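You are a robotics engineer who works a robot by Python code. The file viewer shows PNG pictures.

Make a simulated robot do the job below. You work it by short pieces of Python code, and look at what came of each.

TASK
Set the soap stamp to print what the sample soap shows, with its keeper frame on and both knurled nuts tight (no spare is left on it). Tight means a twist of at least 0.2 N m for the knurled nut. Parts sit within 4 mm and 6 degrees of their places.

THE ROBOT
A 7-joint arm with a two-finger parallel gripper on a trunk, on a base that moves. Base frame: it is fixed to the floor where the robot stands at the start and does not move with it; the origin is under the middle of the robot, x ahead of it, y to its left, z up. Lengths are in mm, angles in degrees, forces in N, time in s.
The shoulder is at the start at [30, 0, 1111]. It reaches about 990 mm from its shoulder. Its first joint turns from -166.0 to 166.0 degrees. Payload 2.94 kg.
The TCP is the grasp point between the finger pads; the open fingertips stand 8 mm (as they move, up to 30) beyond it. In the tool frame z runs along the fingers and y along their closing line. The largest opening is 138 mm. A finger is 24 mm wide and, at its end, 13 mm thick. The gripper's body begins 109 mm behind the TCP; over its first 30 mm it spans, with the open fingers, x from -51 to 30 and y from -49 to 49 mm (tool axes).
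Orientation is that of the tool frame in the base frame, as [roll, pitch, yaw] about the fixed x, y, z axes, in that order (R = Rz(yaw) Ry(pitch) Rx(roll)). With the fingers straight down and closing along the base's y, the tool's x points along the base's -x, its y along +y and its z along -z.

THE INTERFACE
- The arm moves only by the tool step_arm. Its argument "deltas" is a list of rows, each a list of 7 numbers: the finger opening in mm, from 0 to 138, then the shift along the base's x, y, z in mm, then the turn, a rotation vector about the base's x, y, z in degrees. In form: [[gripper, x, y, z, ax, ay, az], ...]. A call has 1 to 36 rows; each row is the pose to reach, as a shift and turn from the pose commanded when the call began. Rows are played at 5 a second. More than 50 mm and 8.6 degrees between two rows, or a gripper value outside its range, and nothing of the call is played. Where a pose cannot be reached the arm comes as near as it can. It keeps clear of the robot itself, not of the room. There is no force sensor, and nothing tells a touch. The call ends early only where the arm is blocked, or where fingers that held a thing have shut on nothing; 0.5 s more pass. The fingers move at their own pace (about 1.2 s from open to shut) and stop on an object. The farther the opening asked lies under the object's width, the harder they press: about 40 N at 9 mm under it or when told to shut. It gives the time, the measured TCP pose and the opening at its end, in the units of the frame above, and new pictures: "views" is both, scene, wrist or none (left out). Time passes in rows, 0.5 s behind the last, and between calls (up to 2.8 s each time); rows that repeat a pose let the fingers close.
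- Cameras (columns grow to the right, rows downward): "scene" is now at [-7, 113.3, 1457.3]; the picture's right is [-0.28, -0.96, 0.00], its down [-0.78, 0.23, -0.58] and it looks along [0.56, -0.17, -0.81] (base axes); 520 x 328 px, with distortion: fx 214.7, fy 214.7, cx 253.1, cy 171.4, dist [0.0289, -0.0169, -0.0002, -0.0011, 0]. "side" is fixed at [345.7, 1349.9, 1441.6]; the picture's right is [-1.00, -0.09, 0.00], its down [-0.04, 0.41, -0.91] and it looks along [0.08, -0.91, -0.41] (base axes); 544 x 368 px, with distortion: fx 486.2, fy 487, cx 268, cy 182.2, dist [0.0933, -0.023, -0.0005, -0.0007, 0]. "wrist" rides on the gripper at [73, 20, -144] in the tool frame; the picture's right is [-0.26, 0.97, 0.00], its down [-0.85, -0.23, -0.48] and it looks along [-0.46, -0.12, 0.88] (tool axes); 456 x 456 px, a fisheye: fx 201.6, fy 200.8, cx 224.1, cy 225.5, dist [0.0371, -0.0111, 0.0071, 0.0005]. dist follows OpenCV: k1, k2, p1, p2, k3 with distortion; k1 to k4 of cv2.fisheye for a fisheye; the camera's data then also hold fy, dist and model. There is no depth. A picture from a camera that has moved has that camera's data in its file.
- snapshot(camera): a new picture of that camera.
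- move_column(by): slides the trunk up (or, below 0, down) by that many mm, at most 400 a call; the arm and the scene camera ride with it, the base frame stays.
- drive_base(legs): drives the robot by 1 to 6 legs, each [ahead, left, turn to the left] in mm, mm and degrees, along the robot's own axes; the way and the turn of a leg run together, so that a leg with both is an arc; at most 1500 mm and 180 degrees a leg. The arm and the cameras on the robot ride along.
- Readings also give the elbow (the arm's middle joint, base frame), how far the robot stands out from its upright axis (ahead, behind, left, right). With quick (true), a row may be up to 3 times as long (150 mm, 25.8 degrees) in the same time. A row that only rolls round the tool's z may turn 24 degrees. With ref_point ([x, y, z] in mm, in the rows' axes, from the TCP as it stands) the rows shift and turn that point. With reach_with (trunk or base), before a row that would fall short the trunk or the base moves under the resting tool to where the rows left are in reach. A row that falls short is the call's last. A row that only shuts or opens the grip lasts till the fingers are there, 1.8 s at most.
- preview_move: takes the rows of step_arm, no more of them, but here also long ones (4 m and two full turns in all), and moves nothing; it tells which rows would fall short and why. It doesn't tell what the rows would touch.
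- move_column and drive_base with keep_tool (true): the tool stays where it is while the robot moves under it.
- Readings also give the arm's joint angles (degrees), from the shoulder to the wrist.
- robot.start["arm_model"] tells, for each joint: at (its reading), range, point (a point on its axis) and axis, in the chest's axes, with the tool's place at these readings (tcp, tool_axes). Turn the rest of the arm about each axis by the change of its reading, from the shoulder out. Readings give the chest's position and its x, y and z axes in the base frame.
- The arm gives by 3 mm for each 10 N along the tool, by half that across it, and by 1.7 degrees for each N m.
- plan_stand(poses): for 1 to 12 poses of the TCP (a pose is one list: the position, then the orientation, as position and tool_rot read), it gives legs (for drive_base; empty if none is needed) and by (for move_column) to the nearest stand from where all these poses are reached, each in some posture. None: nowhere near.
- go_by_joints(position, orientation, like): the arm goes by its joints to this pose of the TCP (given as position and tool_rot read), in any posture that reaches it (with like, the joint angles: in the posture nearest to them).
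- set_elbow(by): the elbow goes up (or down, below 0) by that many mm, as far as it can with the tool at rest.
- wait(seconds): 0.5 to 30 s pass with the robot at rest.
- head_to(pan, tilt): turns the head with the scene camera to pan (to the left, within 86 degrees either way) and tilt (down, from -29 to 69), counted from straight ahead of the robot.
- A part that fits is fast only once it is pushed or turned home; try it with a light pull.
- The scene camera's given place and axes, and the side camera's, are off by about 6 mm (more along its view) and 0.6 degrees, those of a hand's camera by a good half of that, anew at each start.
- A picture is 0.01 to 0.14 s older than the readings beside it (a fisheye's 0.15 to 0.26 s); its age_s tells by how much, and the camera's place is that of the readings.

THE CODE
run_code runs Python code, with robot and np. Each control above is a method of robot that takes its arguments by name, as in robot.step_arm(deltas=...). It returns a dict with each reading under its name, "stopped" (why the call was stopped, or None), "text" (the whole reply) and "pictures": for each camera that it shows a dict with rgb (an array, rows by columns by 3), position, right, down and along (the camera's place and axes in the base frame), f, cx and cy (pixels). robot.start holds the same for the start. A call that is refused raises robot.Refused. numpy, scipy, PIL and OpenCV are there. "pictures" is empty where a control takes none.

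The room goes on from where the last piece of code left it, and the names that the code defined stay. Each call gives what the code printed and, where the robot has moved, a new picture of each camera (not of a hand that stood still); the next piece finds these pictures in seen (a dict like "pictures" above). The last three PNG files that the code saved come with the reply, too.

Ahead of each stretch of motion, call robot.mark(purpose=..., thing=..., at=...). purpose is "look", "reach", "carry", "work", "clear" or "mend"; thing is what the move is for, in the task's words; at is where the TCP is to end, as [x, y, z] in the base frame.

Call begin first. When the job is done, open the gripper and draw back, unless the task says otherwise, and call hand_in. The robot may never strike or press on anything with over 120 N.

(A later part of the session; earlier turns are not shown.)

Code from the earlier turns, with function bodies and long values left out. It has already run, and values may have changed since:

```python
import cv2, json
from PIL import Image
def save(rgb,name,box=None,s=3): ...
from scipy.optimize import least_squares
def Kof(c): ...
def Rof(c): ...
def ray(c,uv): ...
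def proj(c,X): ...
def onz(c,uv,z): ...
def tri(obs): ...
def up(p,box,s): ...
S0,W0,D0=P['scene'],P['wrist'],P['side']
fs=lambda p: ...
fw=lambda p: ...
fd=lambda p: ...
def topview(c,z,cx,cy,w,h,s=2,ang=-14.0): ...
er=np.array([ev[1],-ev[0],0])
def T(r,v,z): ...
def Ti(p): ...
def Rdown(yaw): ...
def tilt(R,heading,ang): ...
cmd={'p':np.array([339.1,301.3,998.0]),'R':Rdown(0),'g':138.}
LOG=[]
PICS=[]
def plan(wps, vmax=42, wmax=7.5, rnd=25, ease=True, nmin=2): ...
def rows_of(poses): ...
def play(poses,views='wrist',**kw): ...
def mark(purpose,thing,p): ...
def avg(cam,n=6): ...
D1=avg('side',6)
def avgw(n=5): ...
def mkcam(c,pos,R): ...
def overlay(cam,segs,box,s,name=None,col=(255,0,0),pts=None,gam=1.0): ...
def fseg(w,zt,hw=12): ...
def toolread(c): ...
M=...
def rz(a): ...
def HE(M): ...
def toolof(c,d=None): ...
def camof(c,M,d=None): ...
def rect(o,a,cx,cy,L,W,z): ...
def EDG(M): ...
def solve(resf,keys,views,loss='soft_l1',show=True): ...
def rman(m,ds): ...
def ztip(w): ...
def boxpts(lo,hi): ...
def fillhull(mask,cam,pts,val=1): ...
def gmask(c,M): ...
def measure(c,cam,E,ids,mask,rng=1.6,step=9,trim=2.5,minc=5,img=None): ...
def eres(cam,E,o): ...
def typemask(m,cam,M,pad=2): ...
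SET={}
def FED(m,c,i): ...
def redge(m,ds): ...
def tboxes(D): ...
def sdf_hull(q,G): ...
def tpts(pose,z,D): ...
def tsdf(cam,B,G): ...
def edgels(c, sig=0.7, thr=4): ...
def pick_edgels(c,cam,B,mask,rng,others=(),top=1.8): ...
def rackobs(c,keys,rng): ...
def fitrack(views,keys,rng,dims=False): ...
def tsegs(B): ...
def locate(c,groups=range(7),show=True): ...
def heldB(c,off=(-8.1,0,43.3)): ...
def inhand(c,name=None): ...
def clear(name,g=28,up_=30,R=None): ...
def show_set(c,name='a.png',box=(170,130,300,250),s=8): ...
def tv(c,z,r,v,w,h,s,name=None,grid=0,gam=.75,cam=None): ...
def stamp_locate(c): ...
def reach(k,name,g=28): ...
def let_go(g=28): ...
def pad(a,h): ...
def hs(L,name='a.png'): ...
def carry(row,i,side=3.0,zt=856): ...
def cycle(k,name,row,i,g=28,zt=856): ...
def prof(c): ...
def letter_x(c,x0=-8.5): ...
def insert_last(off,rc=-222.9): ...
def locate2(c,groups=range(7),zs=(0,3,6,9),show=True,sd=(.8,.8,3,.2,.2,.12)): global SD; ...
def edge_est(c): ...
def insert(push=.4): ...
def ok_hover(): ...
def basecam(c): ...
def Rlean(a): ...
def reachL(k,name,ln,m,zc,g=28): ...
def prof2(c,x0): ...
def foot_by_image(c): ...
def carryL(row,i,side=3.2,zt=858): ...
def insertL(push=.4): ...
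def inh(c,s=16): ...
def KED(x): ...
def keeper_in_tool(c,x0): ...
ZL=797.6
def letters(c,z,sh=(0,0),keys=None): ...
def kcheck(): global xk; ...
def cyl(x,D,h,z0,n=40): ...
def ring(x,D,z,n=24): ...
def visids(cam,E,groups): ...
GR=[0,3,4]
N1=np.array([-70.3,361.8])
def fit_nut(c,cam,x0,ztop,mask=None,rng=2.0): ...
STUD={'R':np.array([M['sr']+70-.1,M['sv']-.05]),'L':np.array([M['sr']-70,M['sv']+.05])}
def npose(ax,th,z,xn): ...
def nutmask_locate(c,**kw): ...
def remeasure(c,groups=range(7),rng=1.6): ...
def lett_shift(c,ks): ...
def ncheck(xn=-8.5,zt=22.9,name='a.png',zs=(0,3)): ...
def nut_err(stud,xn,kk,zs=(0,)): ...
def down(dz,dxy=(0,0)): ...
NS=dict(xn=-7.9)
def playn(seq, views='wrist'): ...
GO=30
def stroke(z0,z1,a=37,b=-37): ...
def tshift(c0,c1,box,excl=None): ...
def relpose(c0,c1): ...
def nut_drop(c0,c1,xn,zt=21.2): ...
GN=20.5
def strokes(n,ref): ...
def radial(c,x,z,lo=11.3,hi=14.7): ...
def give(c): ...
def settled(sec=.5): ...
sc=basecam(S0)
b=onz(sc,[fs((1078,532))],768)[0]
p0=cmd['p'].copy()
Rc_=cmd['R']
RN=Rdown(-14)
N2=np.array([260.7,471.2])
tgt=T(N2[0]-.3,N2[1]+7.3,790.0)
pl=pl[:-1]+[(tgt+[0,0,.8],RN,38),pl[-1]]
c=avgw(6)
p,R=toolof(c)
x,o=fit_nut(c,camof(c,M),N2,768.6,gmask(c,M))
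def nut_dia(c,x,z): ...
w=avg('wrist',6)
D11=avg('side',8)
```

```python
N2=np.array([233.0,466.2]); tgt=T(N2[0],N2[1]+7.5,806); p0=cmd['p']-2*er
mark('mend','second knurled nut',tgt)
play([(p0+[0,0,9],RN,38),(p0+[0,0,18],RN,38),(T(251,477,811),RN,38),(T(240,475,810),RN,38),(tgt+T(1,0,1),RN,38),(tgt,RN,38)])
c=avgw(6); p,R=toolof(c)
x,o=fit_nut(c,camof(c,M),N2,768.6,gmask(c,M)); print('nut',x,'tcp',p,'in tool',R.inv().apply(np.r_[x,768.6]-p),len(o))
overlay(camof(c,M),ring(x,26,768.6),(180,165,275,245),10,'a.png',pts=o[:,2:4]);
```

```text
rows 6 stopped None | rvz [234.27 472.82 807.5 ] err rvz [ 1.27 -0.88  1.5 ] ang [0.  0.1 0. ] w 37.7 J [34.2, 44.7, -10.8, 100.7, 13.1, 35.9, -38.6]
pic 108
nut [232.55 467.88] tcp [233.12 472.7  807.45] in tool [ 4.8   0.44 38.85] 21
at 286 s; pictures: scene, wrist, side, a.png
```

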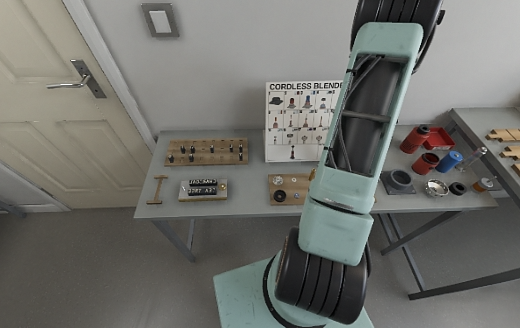

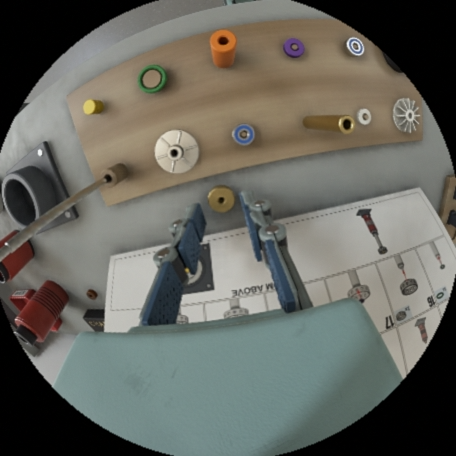

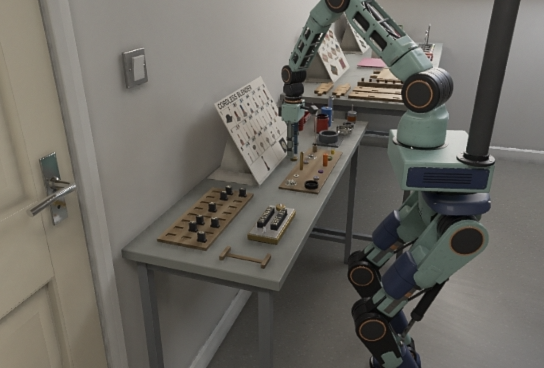

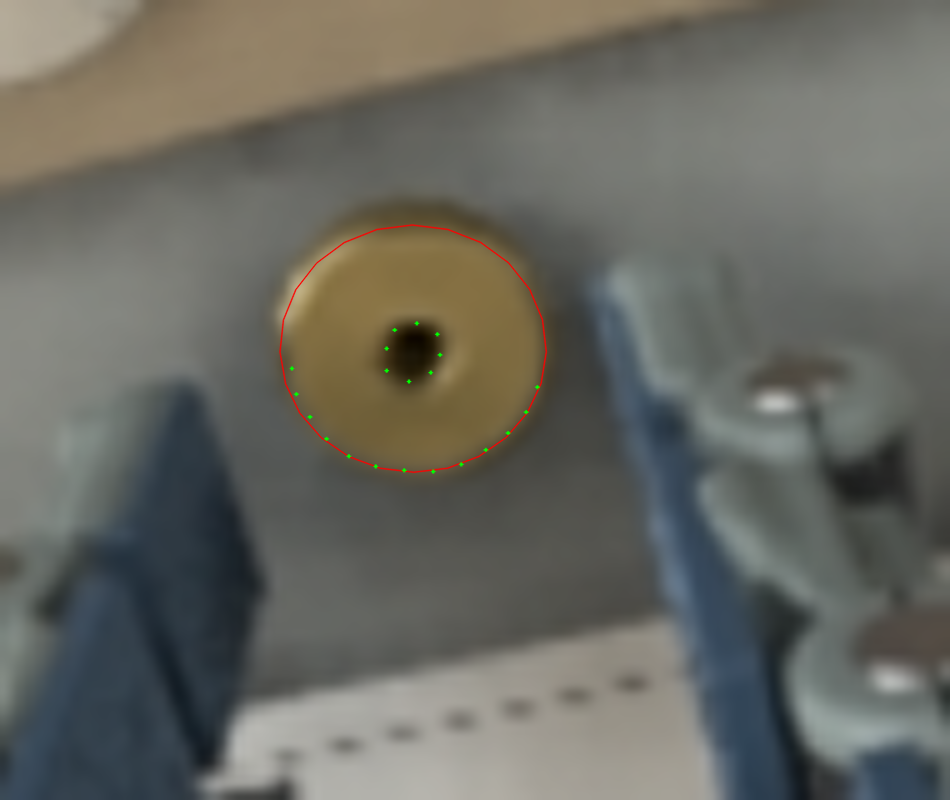

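```python
print(cmd, GN, GO, STUD, NS)
c=PICS[-1]
Image.fromarray(c['rgb']).resize((912,912),Image.BICUBIC).save('w.png')
tv(c,768.6,233,470,100,100,8,'b.png',grid=10)
s=avg('side',4); Image.fromarray(s['rgb']).resize((1088,736),Image.BICUBIC).save('s.png')
```

```text
{'p': array([ 403.26, -340.68,  806.  ]), 'R': Rotation.from_matrix(array([[-0.97,  0.24,  0.  ],
                            [ 0.24,  0.97,  0.  ],
                            [ 0.  ,  0.  , -1.  ]])), 'g': 38} 20.5 30 {'R': array([-195.15,  383.7 ]), 'L': array([-334.82,  383.93])} {'xn': -3.0, 'ax': array([-194.6,  384. ]), 'z': 811.2, 'n': 21}
at 286 s; pictures: w.png, b.png, s.png
```

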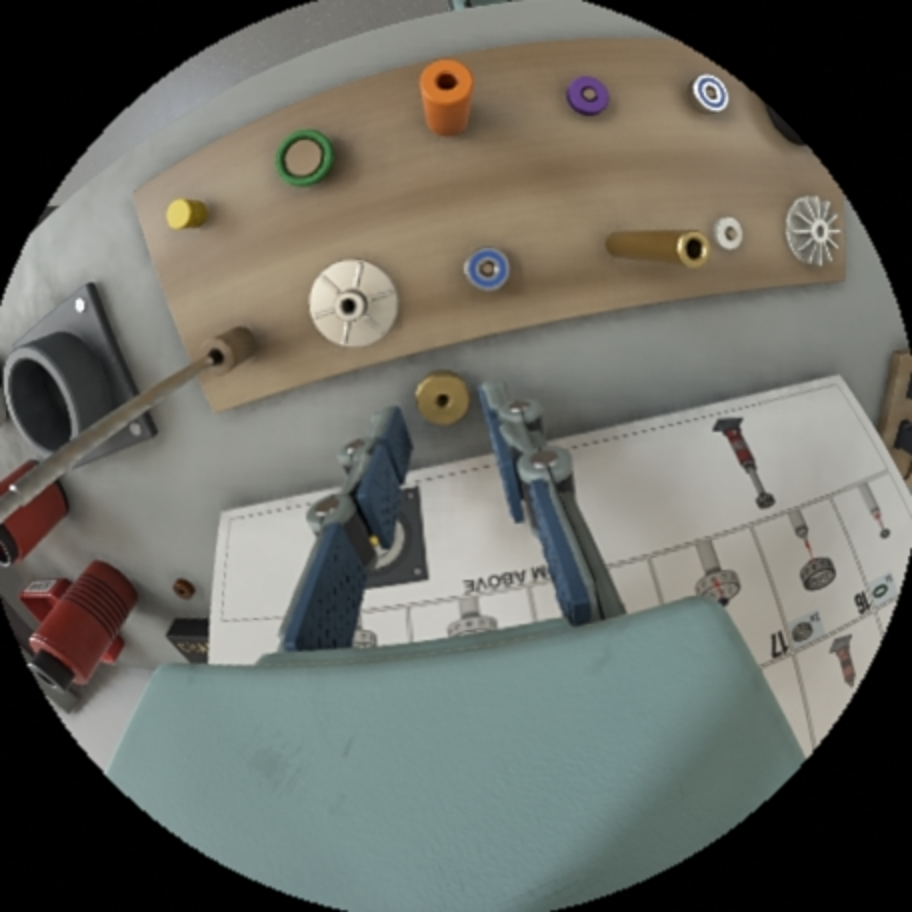

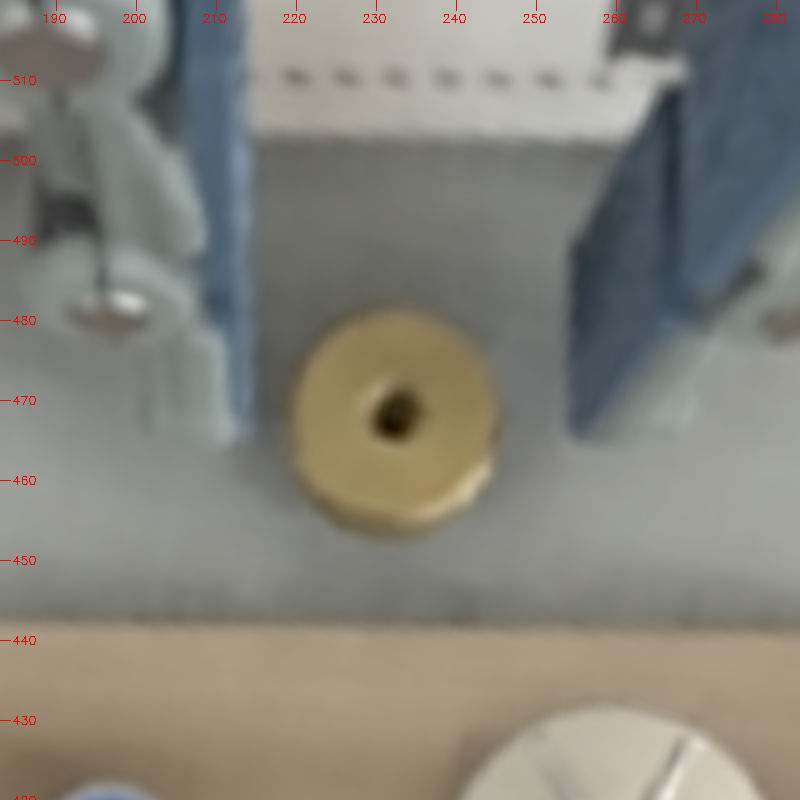

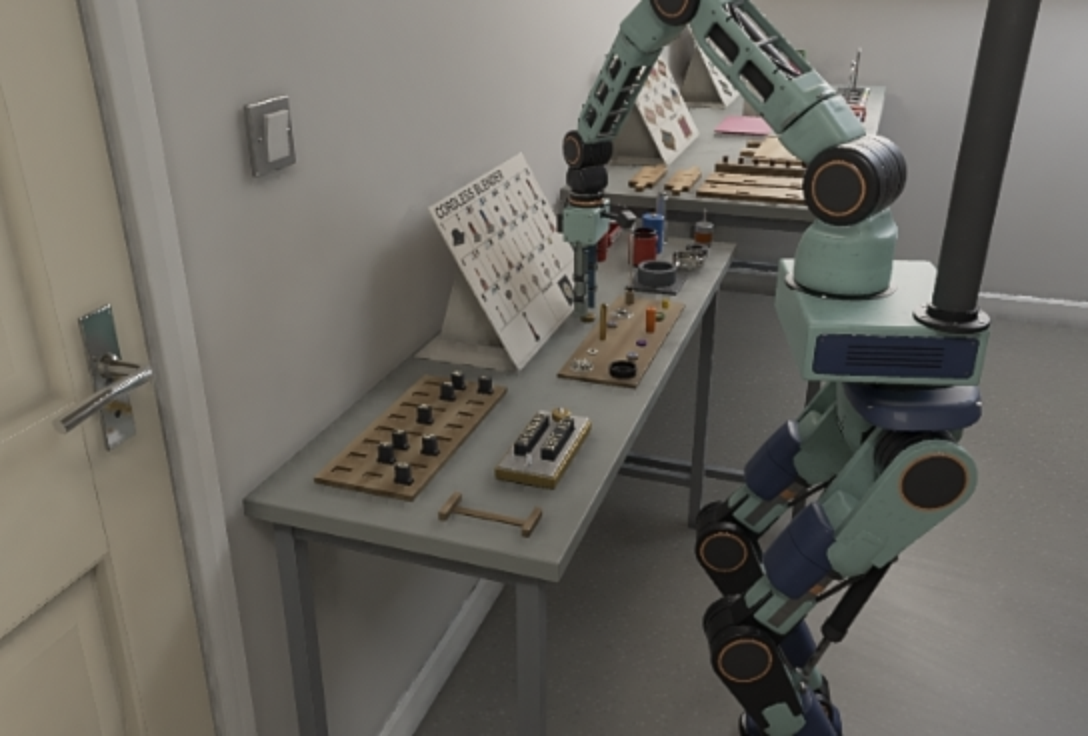

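```python
p=T(232.9,476.3,790.2); mark('reach','knurled nut',p)
r=play([(T(233,475.5,802),RN,38),(T(232.9,476.3,795.5),RN,38),(T(232.9,476.3,791.5),RN,38),(p,RN,38)])
c=avgw(5); p_,R_=toolof(c); print(p_, R_.apply([0,0,1]))
x,o=fit_nut(c,camof(c,M),(232.6,467.9),768.6,None); print(x,len(o),R_.inv().apply(np.r_[x,768.6]-p_))
tv(c,768.6,233,470,100,100,8,'b.png',grid=10)
Image.fromarray(c['rgb'][170:270,170:290]).resize((960,800),Image.BICUBIC).save('a.png')
```

```text
rows 4 stopped None | rvz [232.12 475.68 791.  ] err rvz [-0.78 -0.62  0.8 ] ang [-0.1  0.2 -0. ] w 37.7 J [34.5, 46.9, -10.3, 99.7, 13.5, 34.7, -38.6]
pic 109
[231.97 476.06 790.92] [-0. -0. -1.]
[231.97 468.06] 21 [ 7.96 -0.08 22.33]
at 287 s; pictures: scene, wrist, side, b.png, a.png
```

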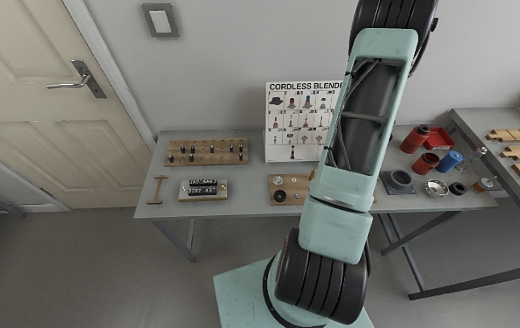

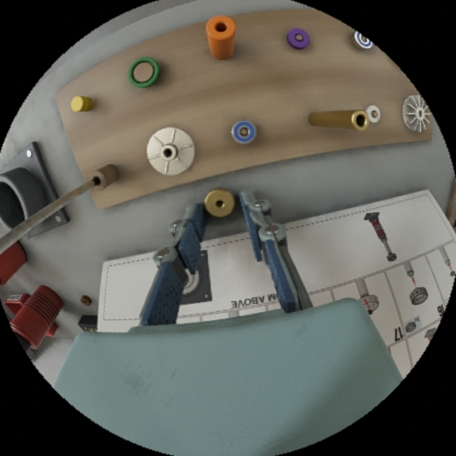

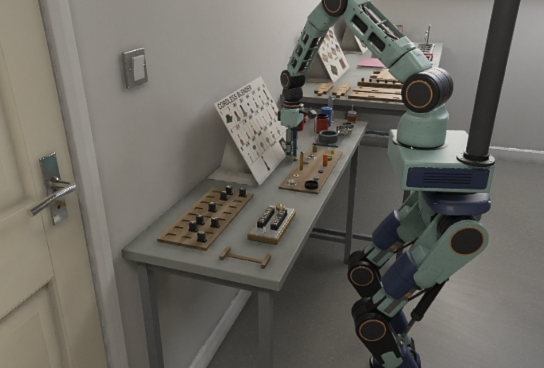

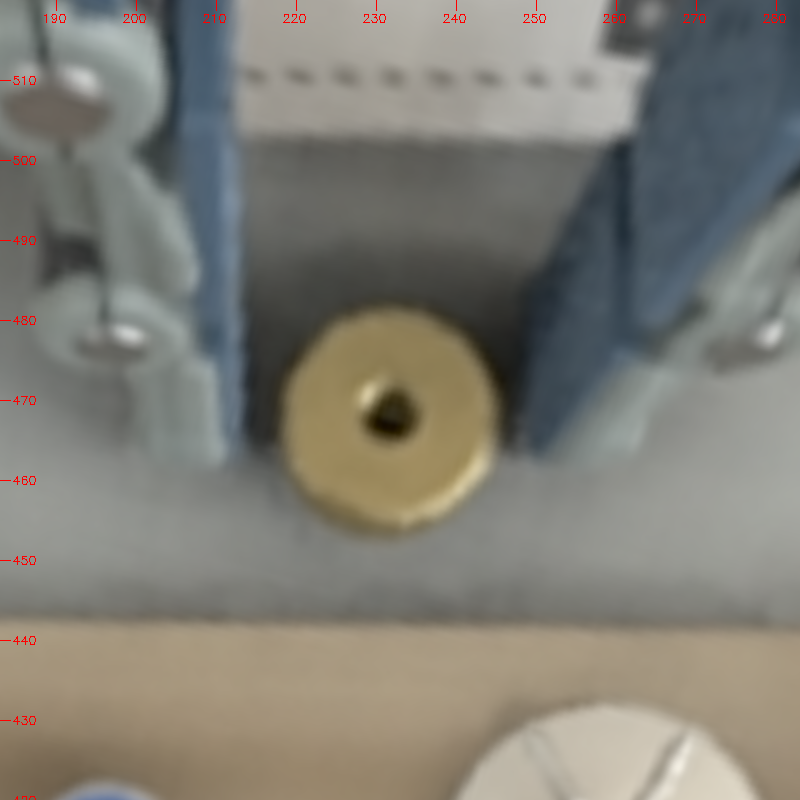

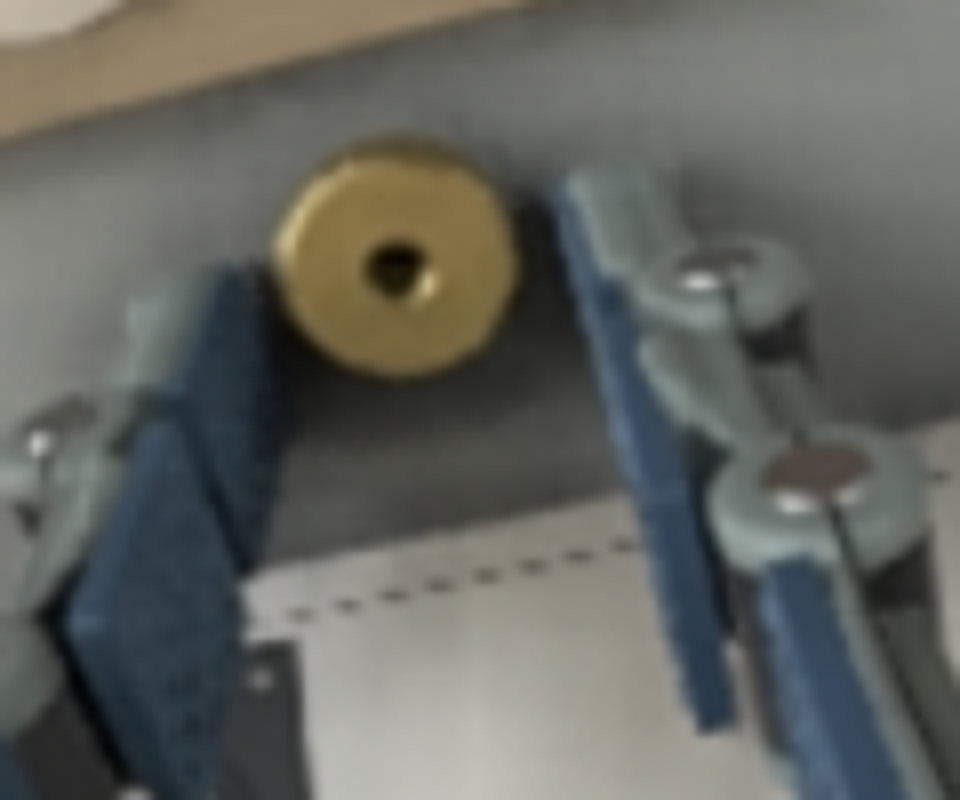

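```python
p=T(232.9,475.7,789.0); mark('reach','knurled nut',p)
r=play([(p,RN,34),(p,RN,16)])
c=avgw(5); p_,R_=toolof(c); print(p_, R_.apply([0,0,1]))
x,o=fit_nut(c,camof(c,M),(232,468),768.6,None); print(x,len(o),R_.inv().apply(np.r_[x,768.6]-p_))
Image.fromarray(c['rgb'][170:270,170:290]).resize((960,800),Image.BICUBIC).save('a.png')
```

```text
rows 2 stopped None | rvz [232.77 475.13 789.5 ] err rvz [-0.13 -0.57  0.5 ] ang [-0.1  0.1 -0. ] w 25.8 J [34.5, 46.9, -10.3, 100.0, 13.4, 34.4, -38.6]
pic 110
[232.34 475.13 789.47] [-0. -0. -1.]
[232.18 467.78] 20 [ 7.32  0.12 20.89]
at 289 s; pictures: scene, wrist, side, a.png
```

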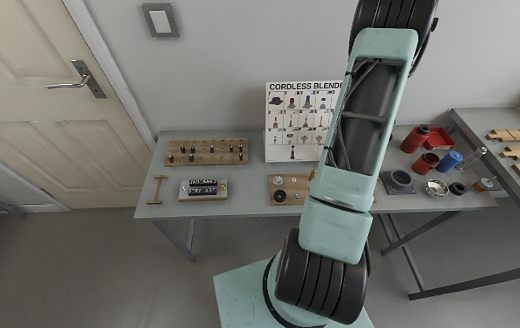

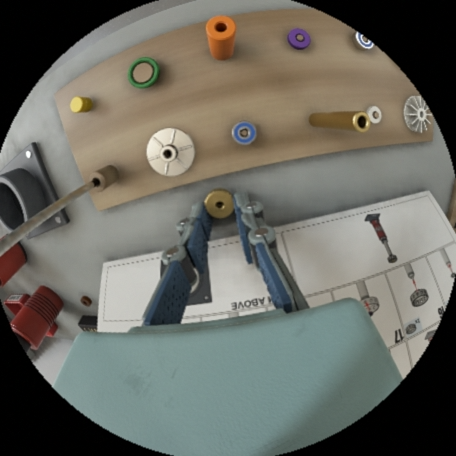

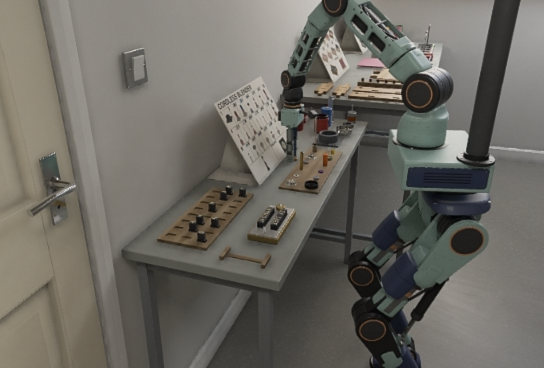

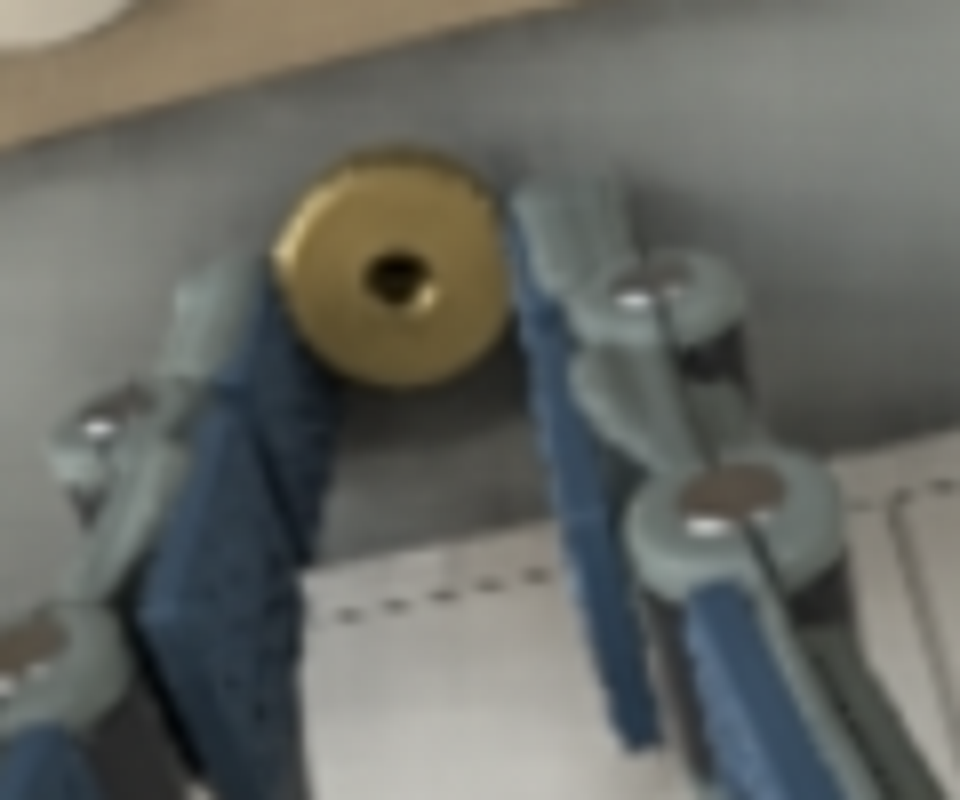

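```python
XN=7.3; ZT=20.9; GN=16; P110=PICS[110]
ax=STUD['L']+[-1.2,.5]+34*np.array([.8,.6])
pe,Re=npose(ax,37,840,XN)
wps=[(T(232.9,474,884),RN,16),(T(40,440,892),Rdown(30),16),(T(-270,410,868),Rdown(108),16),(pe,Re,16)]
ps=plan(wps,vmax=40,wmax=8.2,rnd=30)
ps=ps[:-1]+[(pe+(ps[-2][0]-pe)*.2,Re,16),ps[-1]]
for q in ps: print(Ti(q[0]).round(0),end=' ')
pv=robot.preview_move(deltas=rows_of(ps+[(*npose(STUD['L'],37,812,XN),16),(*npose(STUD['L'],-37,812,XN),16)])); print(len(ps),pv['text'])
```

```text
[233. 475. 803.] [233. 475. 835.] [230. 474. 871.] [207. 470. 885.] [173. 463. 887.] [138. 457. 888.] [103. 451. 889.] [ 68. 445. 891.] [ 34. 440. 891.] [  2. 436. 889.] [-29. 433. 887.] [-61. 430. 884.] [-93. 427. 882.] [-124.  424.  879.] [-156.  421.  877.] [-187.  418.  874.] [-219.  415.  872.] [-250.  412.  869.] [-282.  407.  860.] [-305.  402.  846.] [-313.  401.  841.] [-315.  400.  840.] 22 every row is in reach
at 289 s; pictures: scene, wrist, side
```

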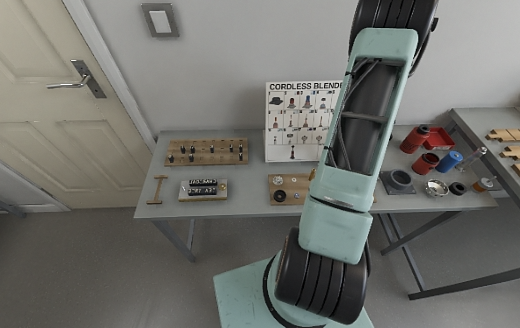

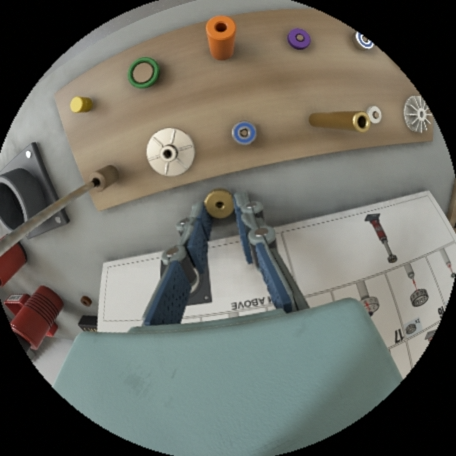

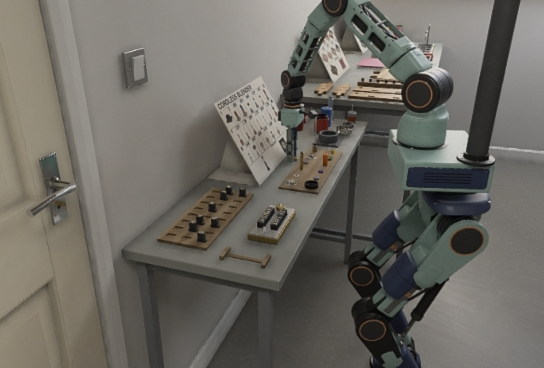

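```python
mark('carry','knurled nut',npose(STUD['L']+[-1.2,.5],37,815,XN)[0])
r=play(ps); c=avgw(6)
Image.fromarray(c['rgb'][140:320,130:330]).resize((1000,900),Image.BICUBIC).save('a.png')
print(M, GR)
```

```text
rows 22 stopped None | rvz [-316.43  399.41  839.8 ] err rvz [-1.77 -1.02 -0.2 ] ang [-0.12  0.16 -0.2 ] w 25.8 J [-11.0, 39.4, 18.9, 105.9, -19.2, 37.9, -71.7]
pic 111
{'hx': np.float64(0.21371907800392417), 'hy': np.float64(2.1545953640836824), 'hz': np.float64(-0.5994210712644397), 'ha': np.float64(0.05357955908116782), 'hb': np.float64(-0.10498398336225699), 'hc': np.float64(-0.2399973828463671), 'sr': np.float64(-264.82261553209065), 'sv': np.float64(383.8812327148177), 'sa': np.float64(-0.05459345436051032), 'sz': np.float64(775.729025040258), 'sL': np.float64(169.85505582752964), 'sW': np.float64(82.97823287074043), 'cL': np.float64(97.83117193331107), 'cW': np.float64(25.724407310417895), 'cP': np.float64(38.01729662035451), 'cD': np.float64(9.663043033559433), 'tz': np.float64(758.916543605043), 'br': np.float64(-267.34167047485187), 'bv': np.float64(576.4736125744193), 'ba': np.float64(-0.7741957813785828), 'bz': np.float64(767.8241787106434), 'bL': np.float64(335.3363302594987), 'bW': np.float64(143.72178602207072), 'kr': -264.7, 'kv': 383.4, 'ka': 0.1, 'kz': 779.3, 'kL': np.float64(169.1534996570791), 'kW': np.float64(75.8919618775001), 'wL': np.float64(100.33919291109164), 'wW': np.float64(19.186631378119884), 'wP': np.float64(37.869353961169374), 'fw': np.float64(23.179674110266134), 'w0': np.float64(138.2841984264927), 'z0': np.float64(7.911724504755808), 'p0': np.float64(0.20652394308183866), 'w1': np.float64(81.6380731075073), 'z1': np.float64(26.198734162129945), 'p1': np.float64(0.5296641341571477), 'w2': np.float64(40.38043658867714), 'z2':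 np.float64(29.81614994997517), 'p2': np.float64(0.28177276635942927), 'w3': np.float64(29.08967118505578), 'z3': np.float64(30.21650566484537), 'p3': np.float64(0.25458835615916525)} [0, 3, 4]
at 293 s; pictures: scene, wrist, side, a.png
```

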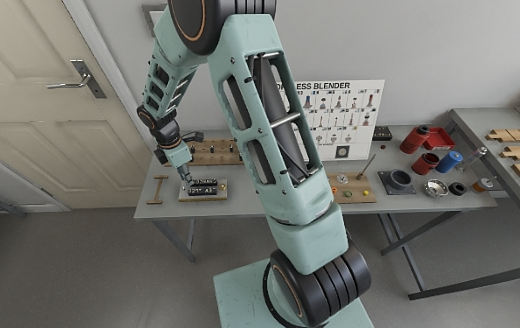

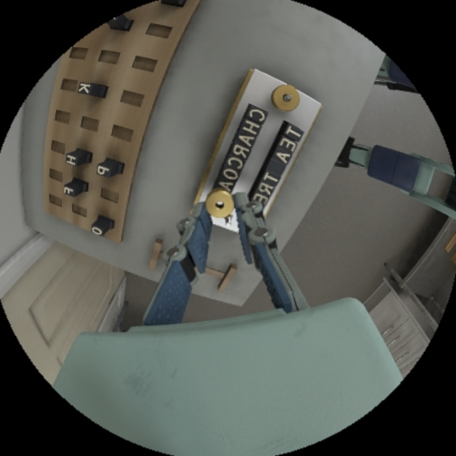

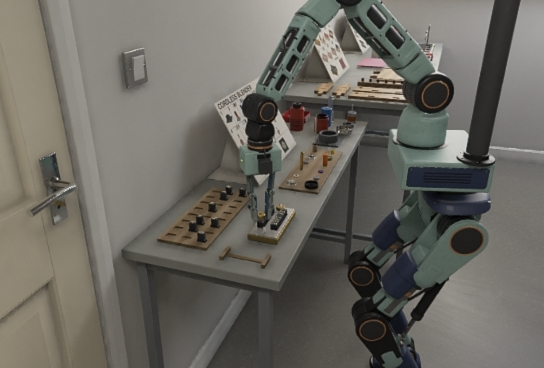

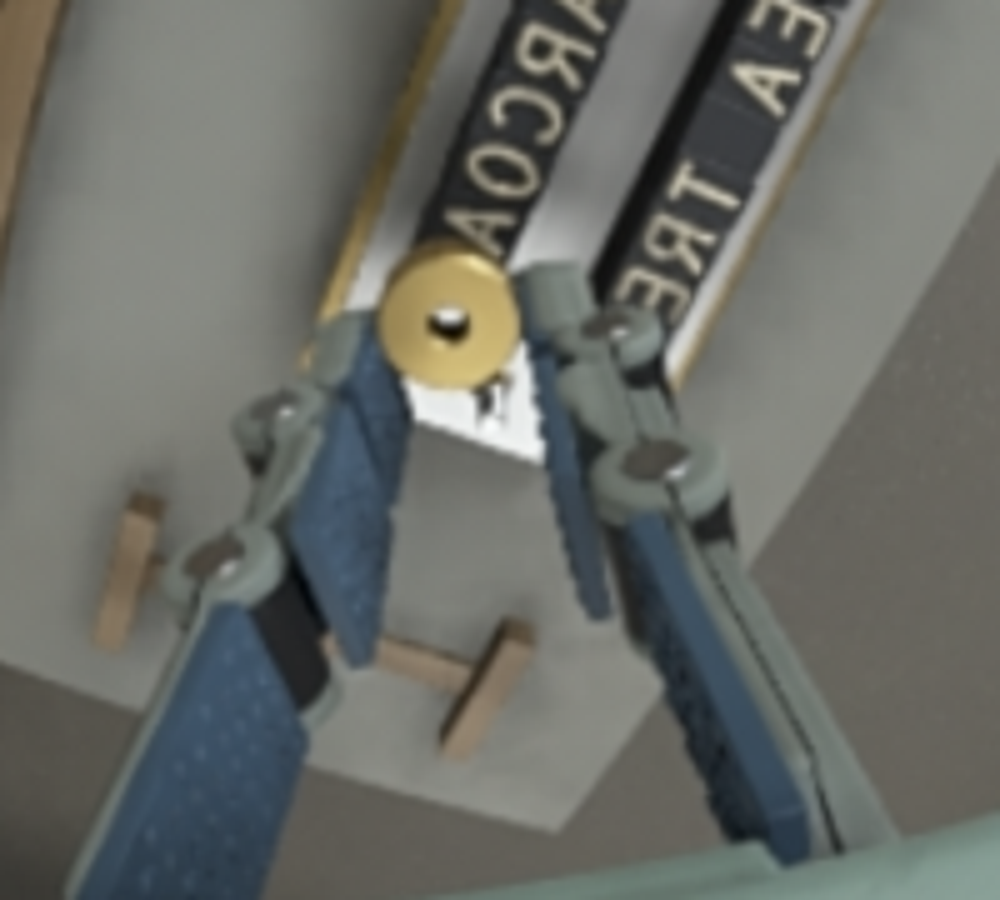

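```python
c=PICS[111]; p,R=nutmask_locate(c,zs=(0,))
print(SET)
KA=[k for k in SET]
s=lett_shift(c,KA)
for k,v in zip(KA,s): print(k,v)
a=tv(c,797.4,-265,384,190,100,6,grid=10)
for k in STUD: cv2.circle(a,(int((STUD[k][0]+265+95)*6),int((384+50-STUD[k][1])*6)),18,(255,0,0),1)
Image.fromarray(a).save('a.png')
a=tv(c,797.4,-335,384,40,40,20,grid=5,gam=1.5); b=tv(c,779.5,-335,384,40,40,20,grid=5,gam=1.5); hs([a,b],'b.png')
```

```text
seen tcp [-315.44  399.48  839.78] vs cmd [-0.78 -0.96 -0.22] [-0.17  0.25  0.01] d [ 1.24  0.55 -0.58 -0.04  0.11  0.22] n 106
{(0, 0): array([-307.2,  402.9,    0. ]), (0, 1): array([-295.57,  402.99,    0.  ]), (0, 2): array([-283.54,  402.32,    0.  ]), (0, 3): array([-271.56,  403.1 ,    0.  ]), (0, 4): array([-259.97,  402.45,    0.  ]), (0, 5): array([-247.7 ,  402.58,    0.  ]), (0, 6): array([-235.6 ,  403.13,    0.  ]), (0, 7): array([-222.37,  402.77,    0.  ]), (1, 0): array([-307.92,  364.23,    0.  ]), (1, 1): array([-295.68,  364.85,    0.  ]), (1, 2): array([-282.85,  364.64,    0.  ]), (1, 3): array([-271.97,  364.04,    0.  ]), (1, 4): array([-259.42,  364.78,    0.  ]), (1, 5): array([-247.71,  364.21,    0.  ]), (1, 6): array([-236.01,  365.25,    0.  ]), (1, 7): array([-222.88,  364.33,    0.  ])}
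(0, 0) [ 0.2  -1.8   0.46]
(0, 1) [-0.8   0.5   0.89]
(0, 2) [-0.7   0.4   0.86]
(0, 3) [-0.8   0.    0.94]
(0, 4) [-0.6   0.1   0.91]
(0, 5) [-0.9   0.    0.92]
(0, 6) [-0.7   0.    0.92]
(0, 7) [-1.    0.2   0.95]
(1, 0) [-1.  -2.5  0.4]
(1, 1) [-0.6   0.5   0.75]
(1, 2) [-0.6   0.6   0.85]
(1, 3) [-0.7   0.6   0.91]
(1, 4) [0.6  2.5  0.73]
(1, 5) [-0.9   0.5   0.93]
(1, 6) [-0.9   0.4   0.94]
(1, 7) [-1.1   0.5   0.97]
at 293 s; pictures: a.png, b.png
```

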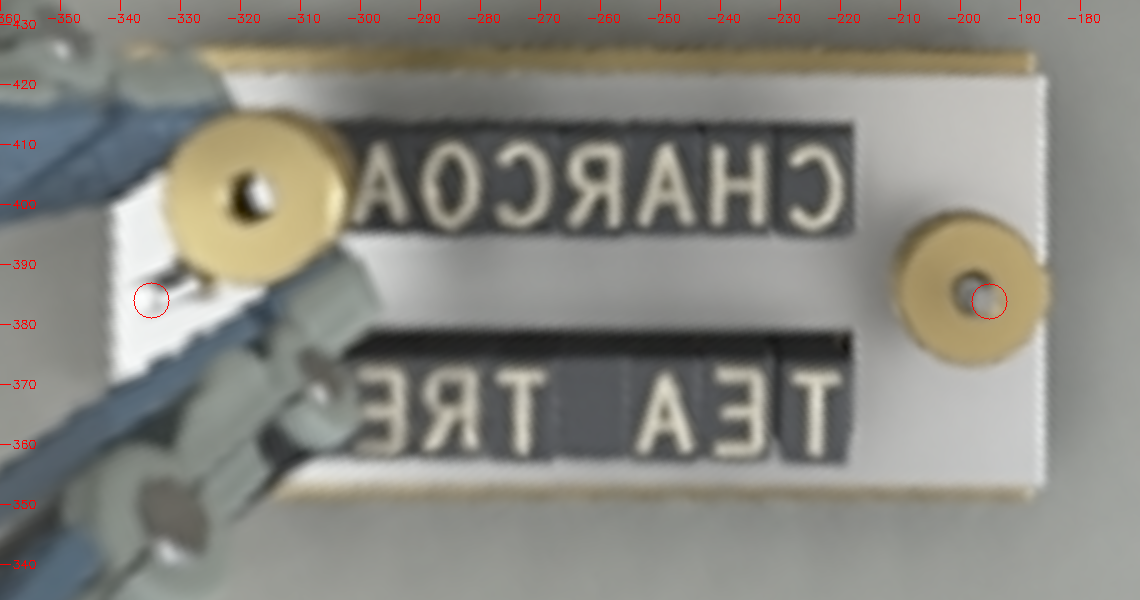

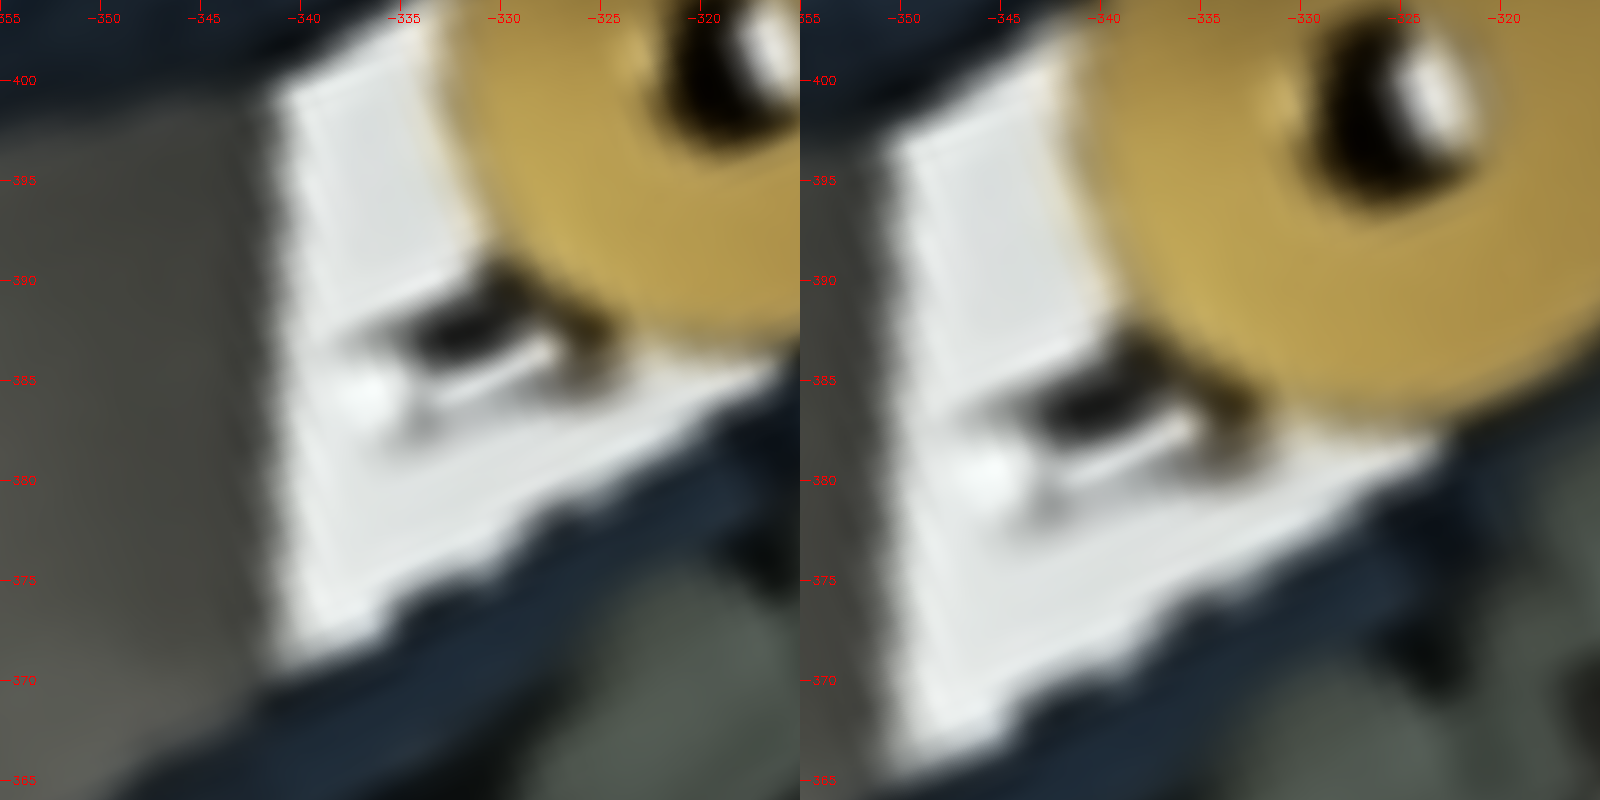

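```python
STUD['L']=np.array([-335.05,383.93])
ax0=STUD['L']+[-1.0,.5]+34*np.array([.8,.6]); ax=np.array([-335.1,385.0])
seq=[(.35,839),(.75,836),(.96,832.5),(1,831),(1,830.4)]
r=play([(*npose(ax0+(ax-ax0)*f,37,z,XN),16) for f,z in seq])
KL=[(0,1),(0,2),(0,3),(1,1),(1,2),(1,3),(0,0),(1,0)]
e,p=nut_err('L',XN,KL); print(lett_shift(PICS[-1],KL))
```

```text
rows 5 stopped None | rvz [-342.    379.23  830.6 ] err rvz [-1.07 -1.38  0.2 ] ang [-0.2  0.1 -0.2] w 25.8 J [-16.4, 40.4, 16.9, 105.4, -17.9, 36.8, -68.9]
pic 112
seen tcp [-341.72  379.33  832.39] vs cmd [-0.79 -1.27  1.99] [-0.51  0.36  0.05] d [ 0.48 -0.18  1.51 -0.31  0.31  0.25] n 115
nut [-335.95  383.16] top z 811.49 in tool [ 7.13  0.36 20.83]
letter shift [-1.28  0.14] 8 nut minus stud [ 0.32 -0.99]
[[-1.5   0.    0.91]
 [-1.3   0.2   0.88]
 [-1.2   0.    0.93]
 [-1.2   0.2   0.93]
 [-1.1   0.1   0.87]
 [-1.    0.3   0.9 ]
 [-1.4   0.2   0.87]
 [-1.5   0.1   0.87]]
at 295 s; pictures: scene, wrist, side, a.png
```

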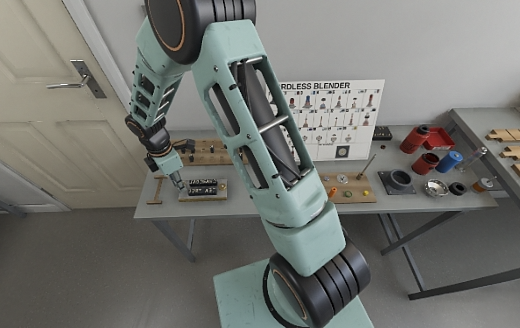

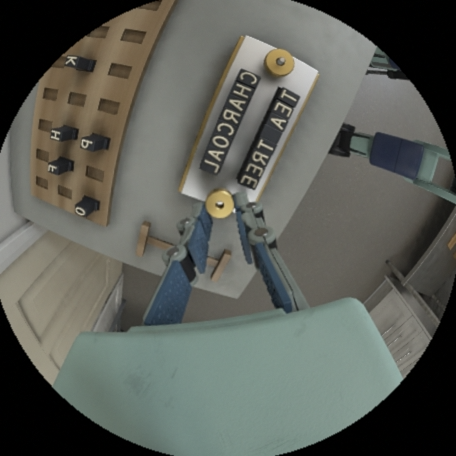

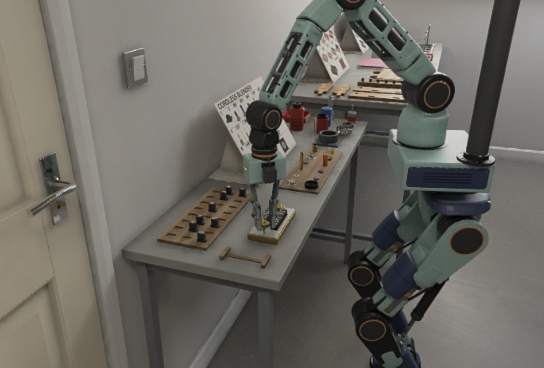

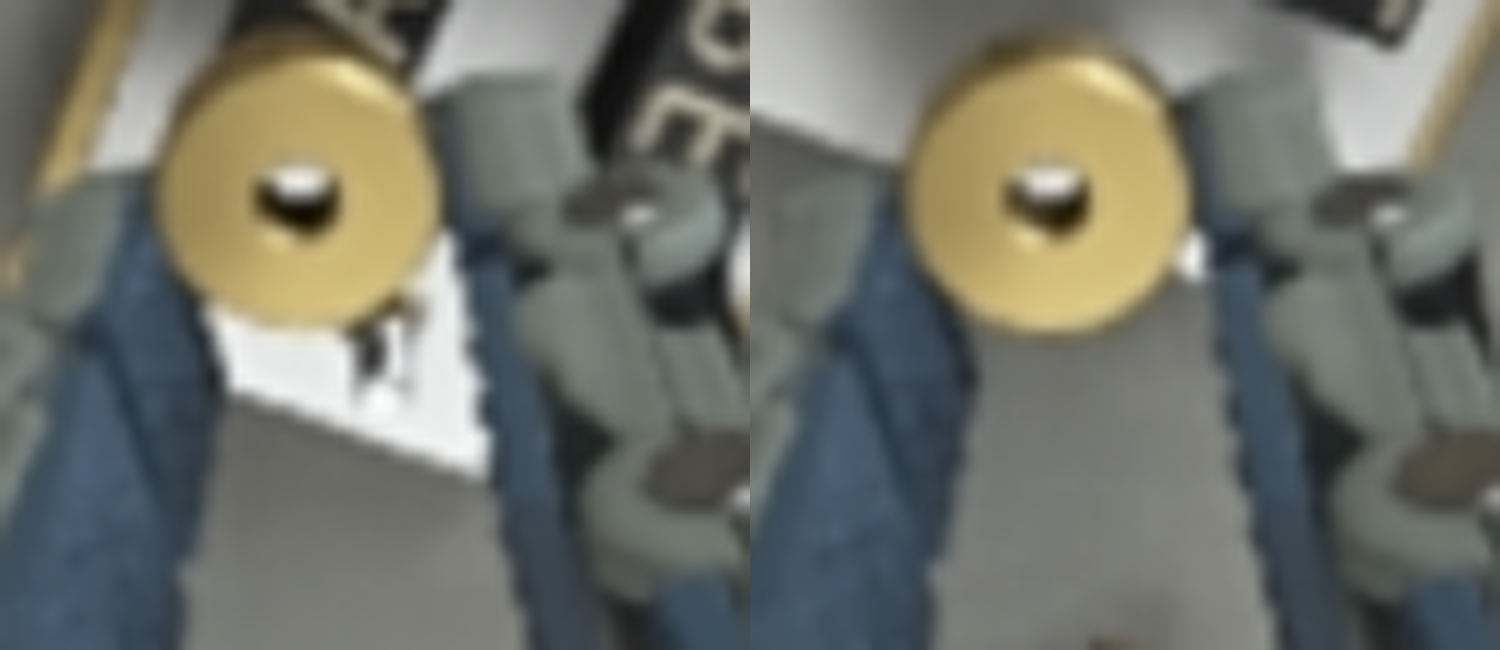

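```python
KA=[k for k in SET if k!=(1,4)]
def lett_pose(c,d0=(1.2,-.4,0,0,0,0),sd=(5,5,.7,.12,.12,.5),show=True):
    c['d']=np.array(d0,float)
    for it in range(2):
        s=lett_shift(c,KA); ok=s[:,2]>.82
        X=np.array([[SET[k][0],(402.9,364.9)[k[0]],ZL-.5] for k in KA]); Y=X+np.c_[s[:,:2],0*s[:,0]]
        q=proj(camof(c,M),Y)[ok]; X=X[ok]
        so=least_squares(lambda d:np.r_[(proj(camof(c,M,d),X)-q).ravel()/.2,d/np.array(sd)],c['d'],loss='soft_l1'); c['d']=so.x
    p,R=toolof(c)
    if show: print('letters',ok.sum(),'rms',(so.fun[:-6].std()*.2).round(2),'tcp(stamp frame)',p,'d',c['d'])
    return p,R
def nerr(c,xn=XN):
    p,R=lett_pose(c)
    x,o=fit_nut(c,camof(c,M),(p+R.apply([xn,0,ZT]))[:2],p[2]-ZT,gmask(c,M))
    e=x+R.apply([0,0,9.5])[:2]-STUD['L']; print('nut in tool',R.inv().apply(np.r_[x,p[2]-ZT]-p),'nut-stud',e); return e
nerr(PICS[111]); nerr(PICS[112])
out=[]
for c,k in((PICS[111],'L'),(PICS[111],'R'),(PICS[112],'R')):
    a=tv(c,797.4,*STUD[k],30,30,16,grid=5,gam=1.3); cv2.circle(a,(240,240),48,(255,0,0),1); out.append(a)
hs(out,'b.png')
```

```text
letters 12 rms 0.14 tcp(stamp frame) [-314.7   399.27  840.76] d [ 1.97  0.35  0.4  -0.03 -0.02  0.34]
nut in tool [ 7.02  0.49 20.88] nut-stud [26.18 19.1 ]
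letters 14 rms 0.15 tcp(stamp frame) [-340.78  378.96  831.45] d [ 1.43 -0.56  0.57 -0.03 -0.03  0.25]
nut in tool [ 7.14  0.35 20.88] nut-stud [ 0.17 -1.07]
at 295 s; pictures: b.png
```

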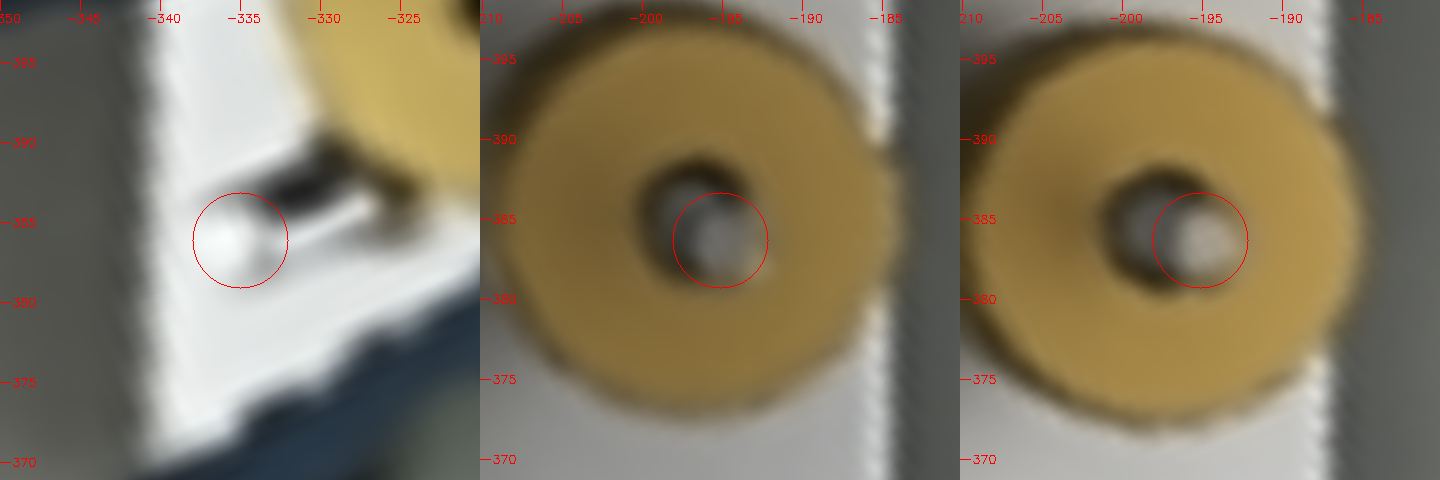

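```python
STUD['L']=np.array([-335.2,383.9])
down(2.6,(-.45,1.0)); c=avgw(6); e=nerr(c)
hs([overlay(camof(k,M),[],(190,175,265,240),10) for k in PICS[-2:]],'a.png')
```

```text
rows 2 stopped None | rvz [-342.87  380.25  829.1 ] err rvz [-1.49 -1.36  1.3 ] ang [-0.2  0.1 -0.2] w 25.8 J [-16.5, 40.9, 16.8, 105.0, -18.1, 36.7, -68.9]
pic 113
letters 14 rms 0.16 tcp(stamp frame) [-341.4   380.85  828.78] d [ 1.59  0.05 -0.13 -0.03 -0.01  0.24]
nut in tool [ 7.2   0.45 20.87] nut-stud [-0.22  0.78]
at 295 s; pictures: scene, wrist, side, a.png
```

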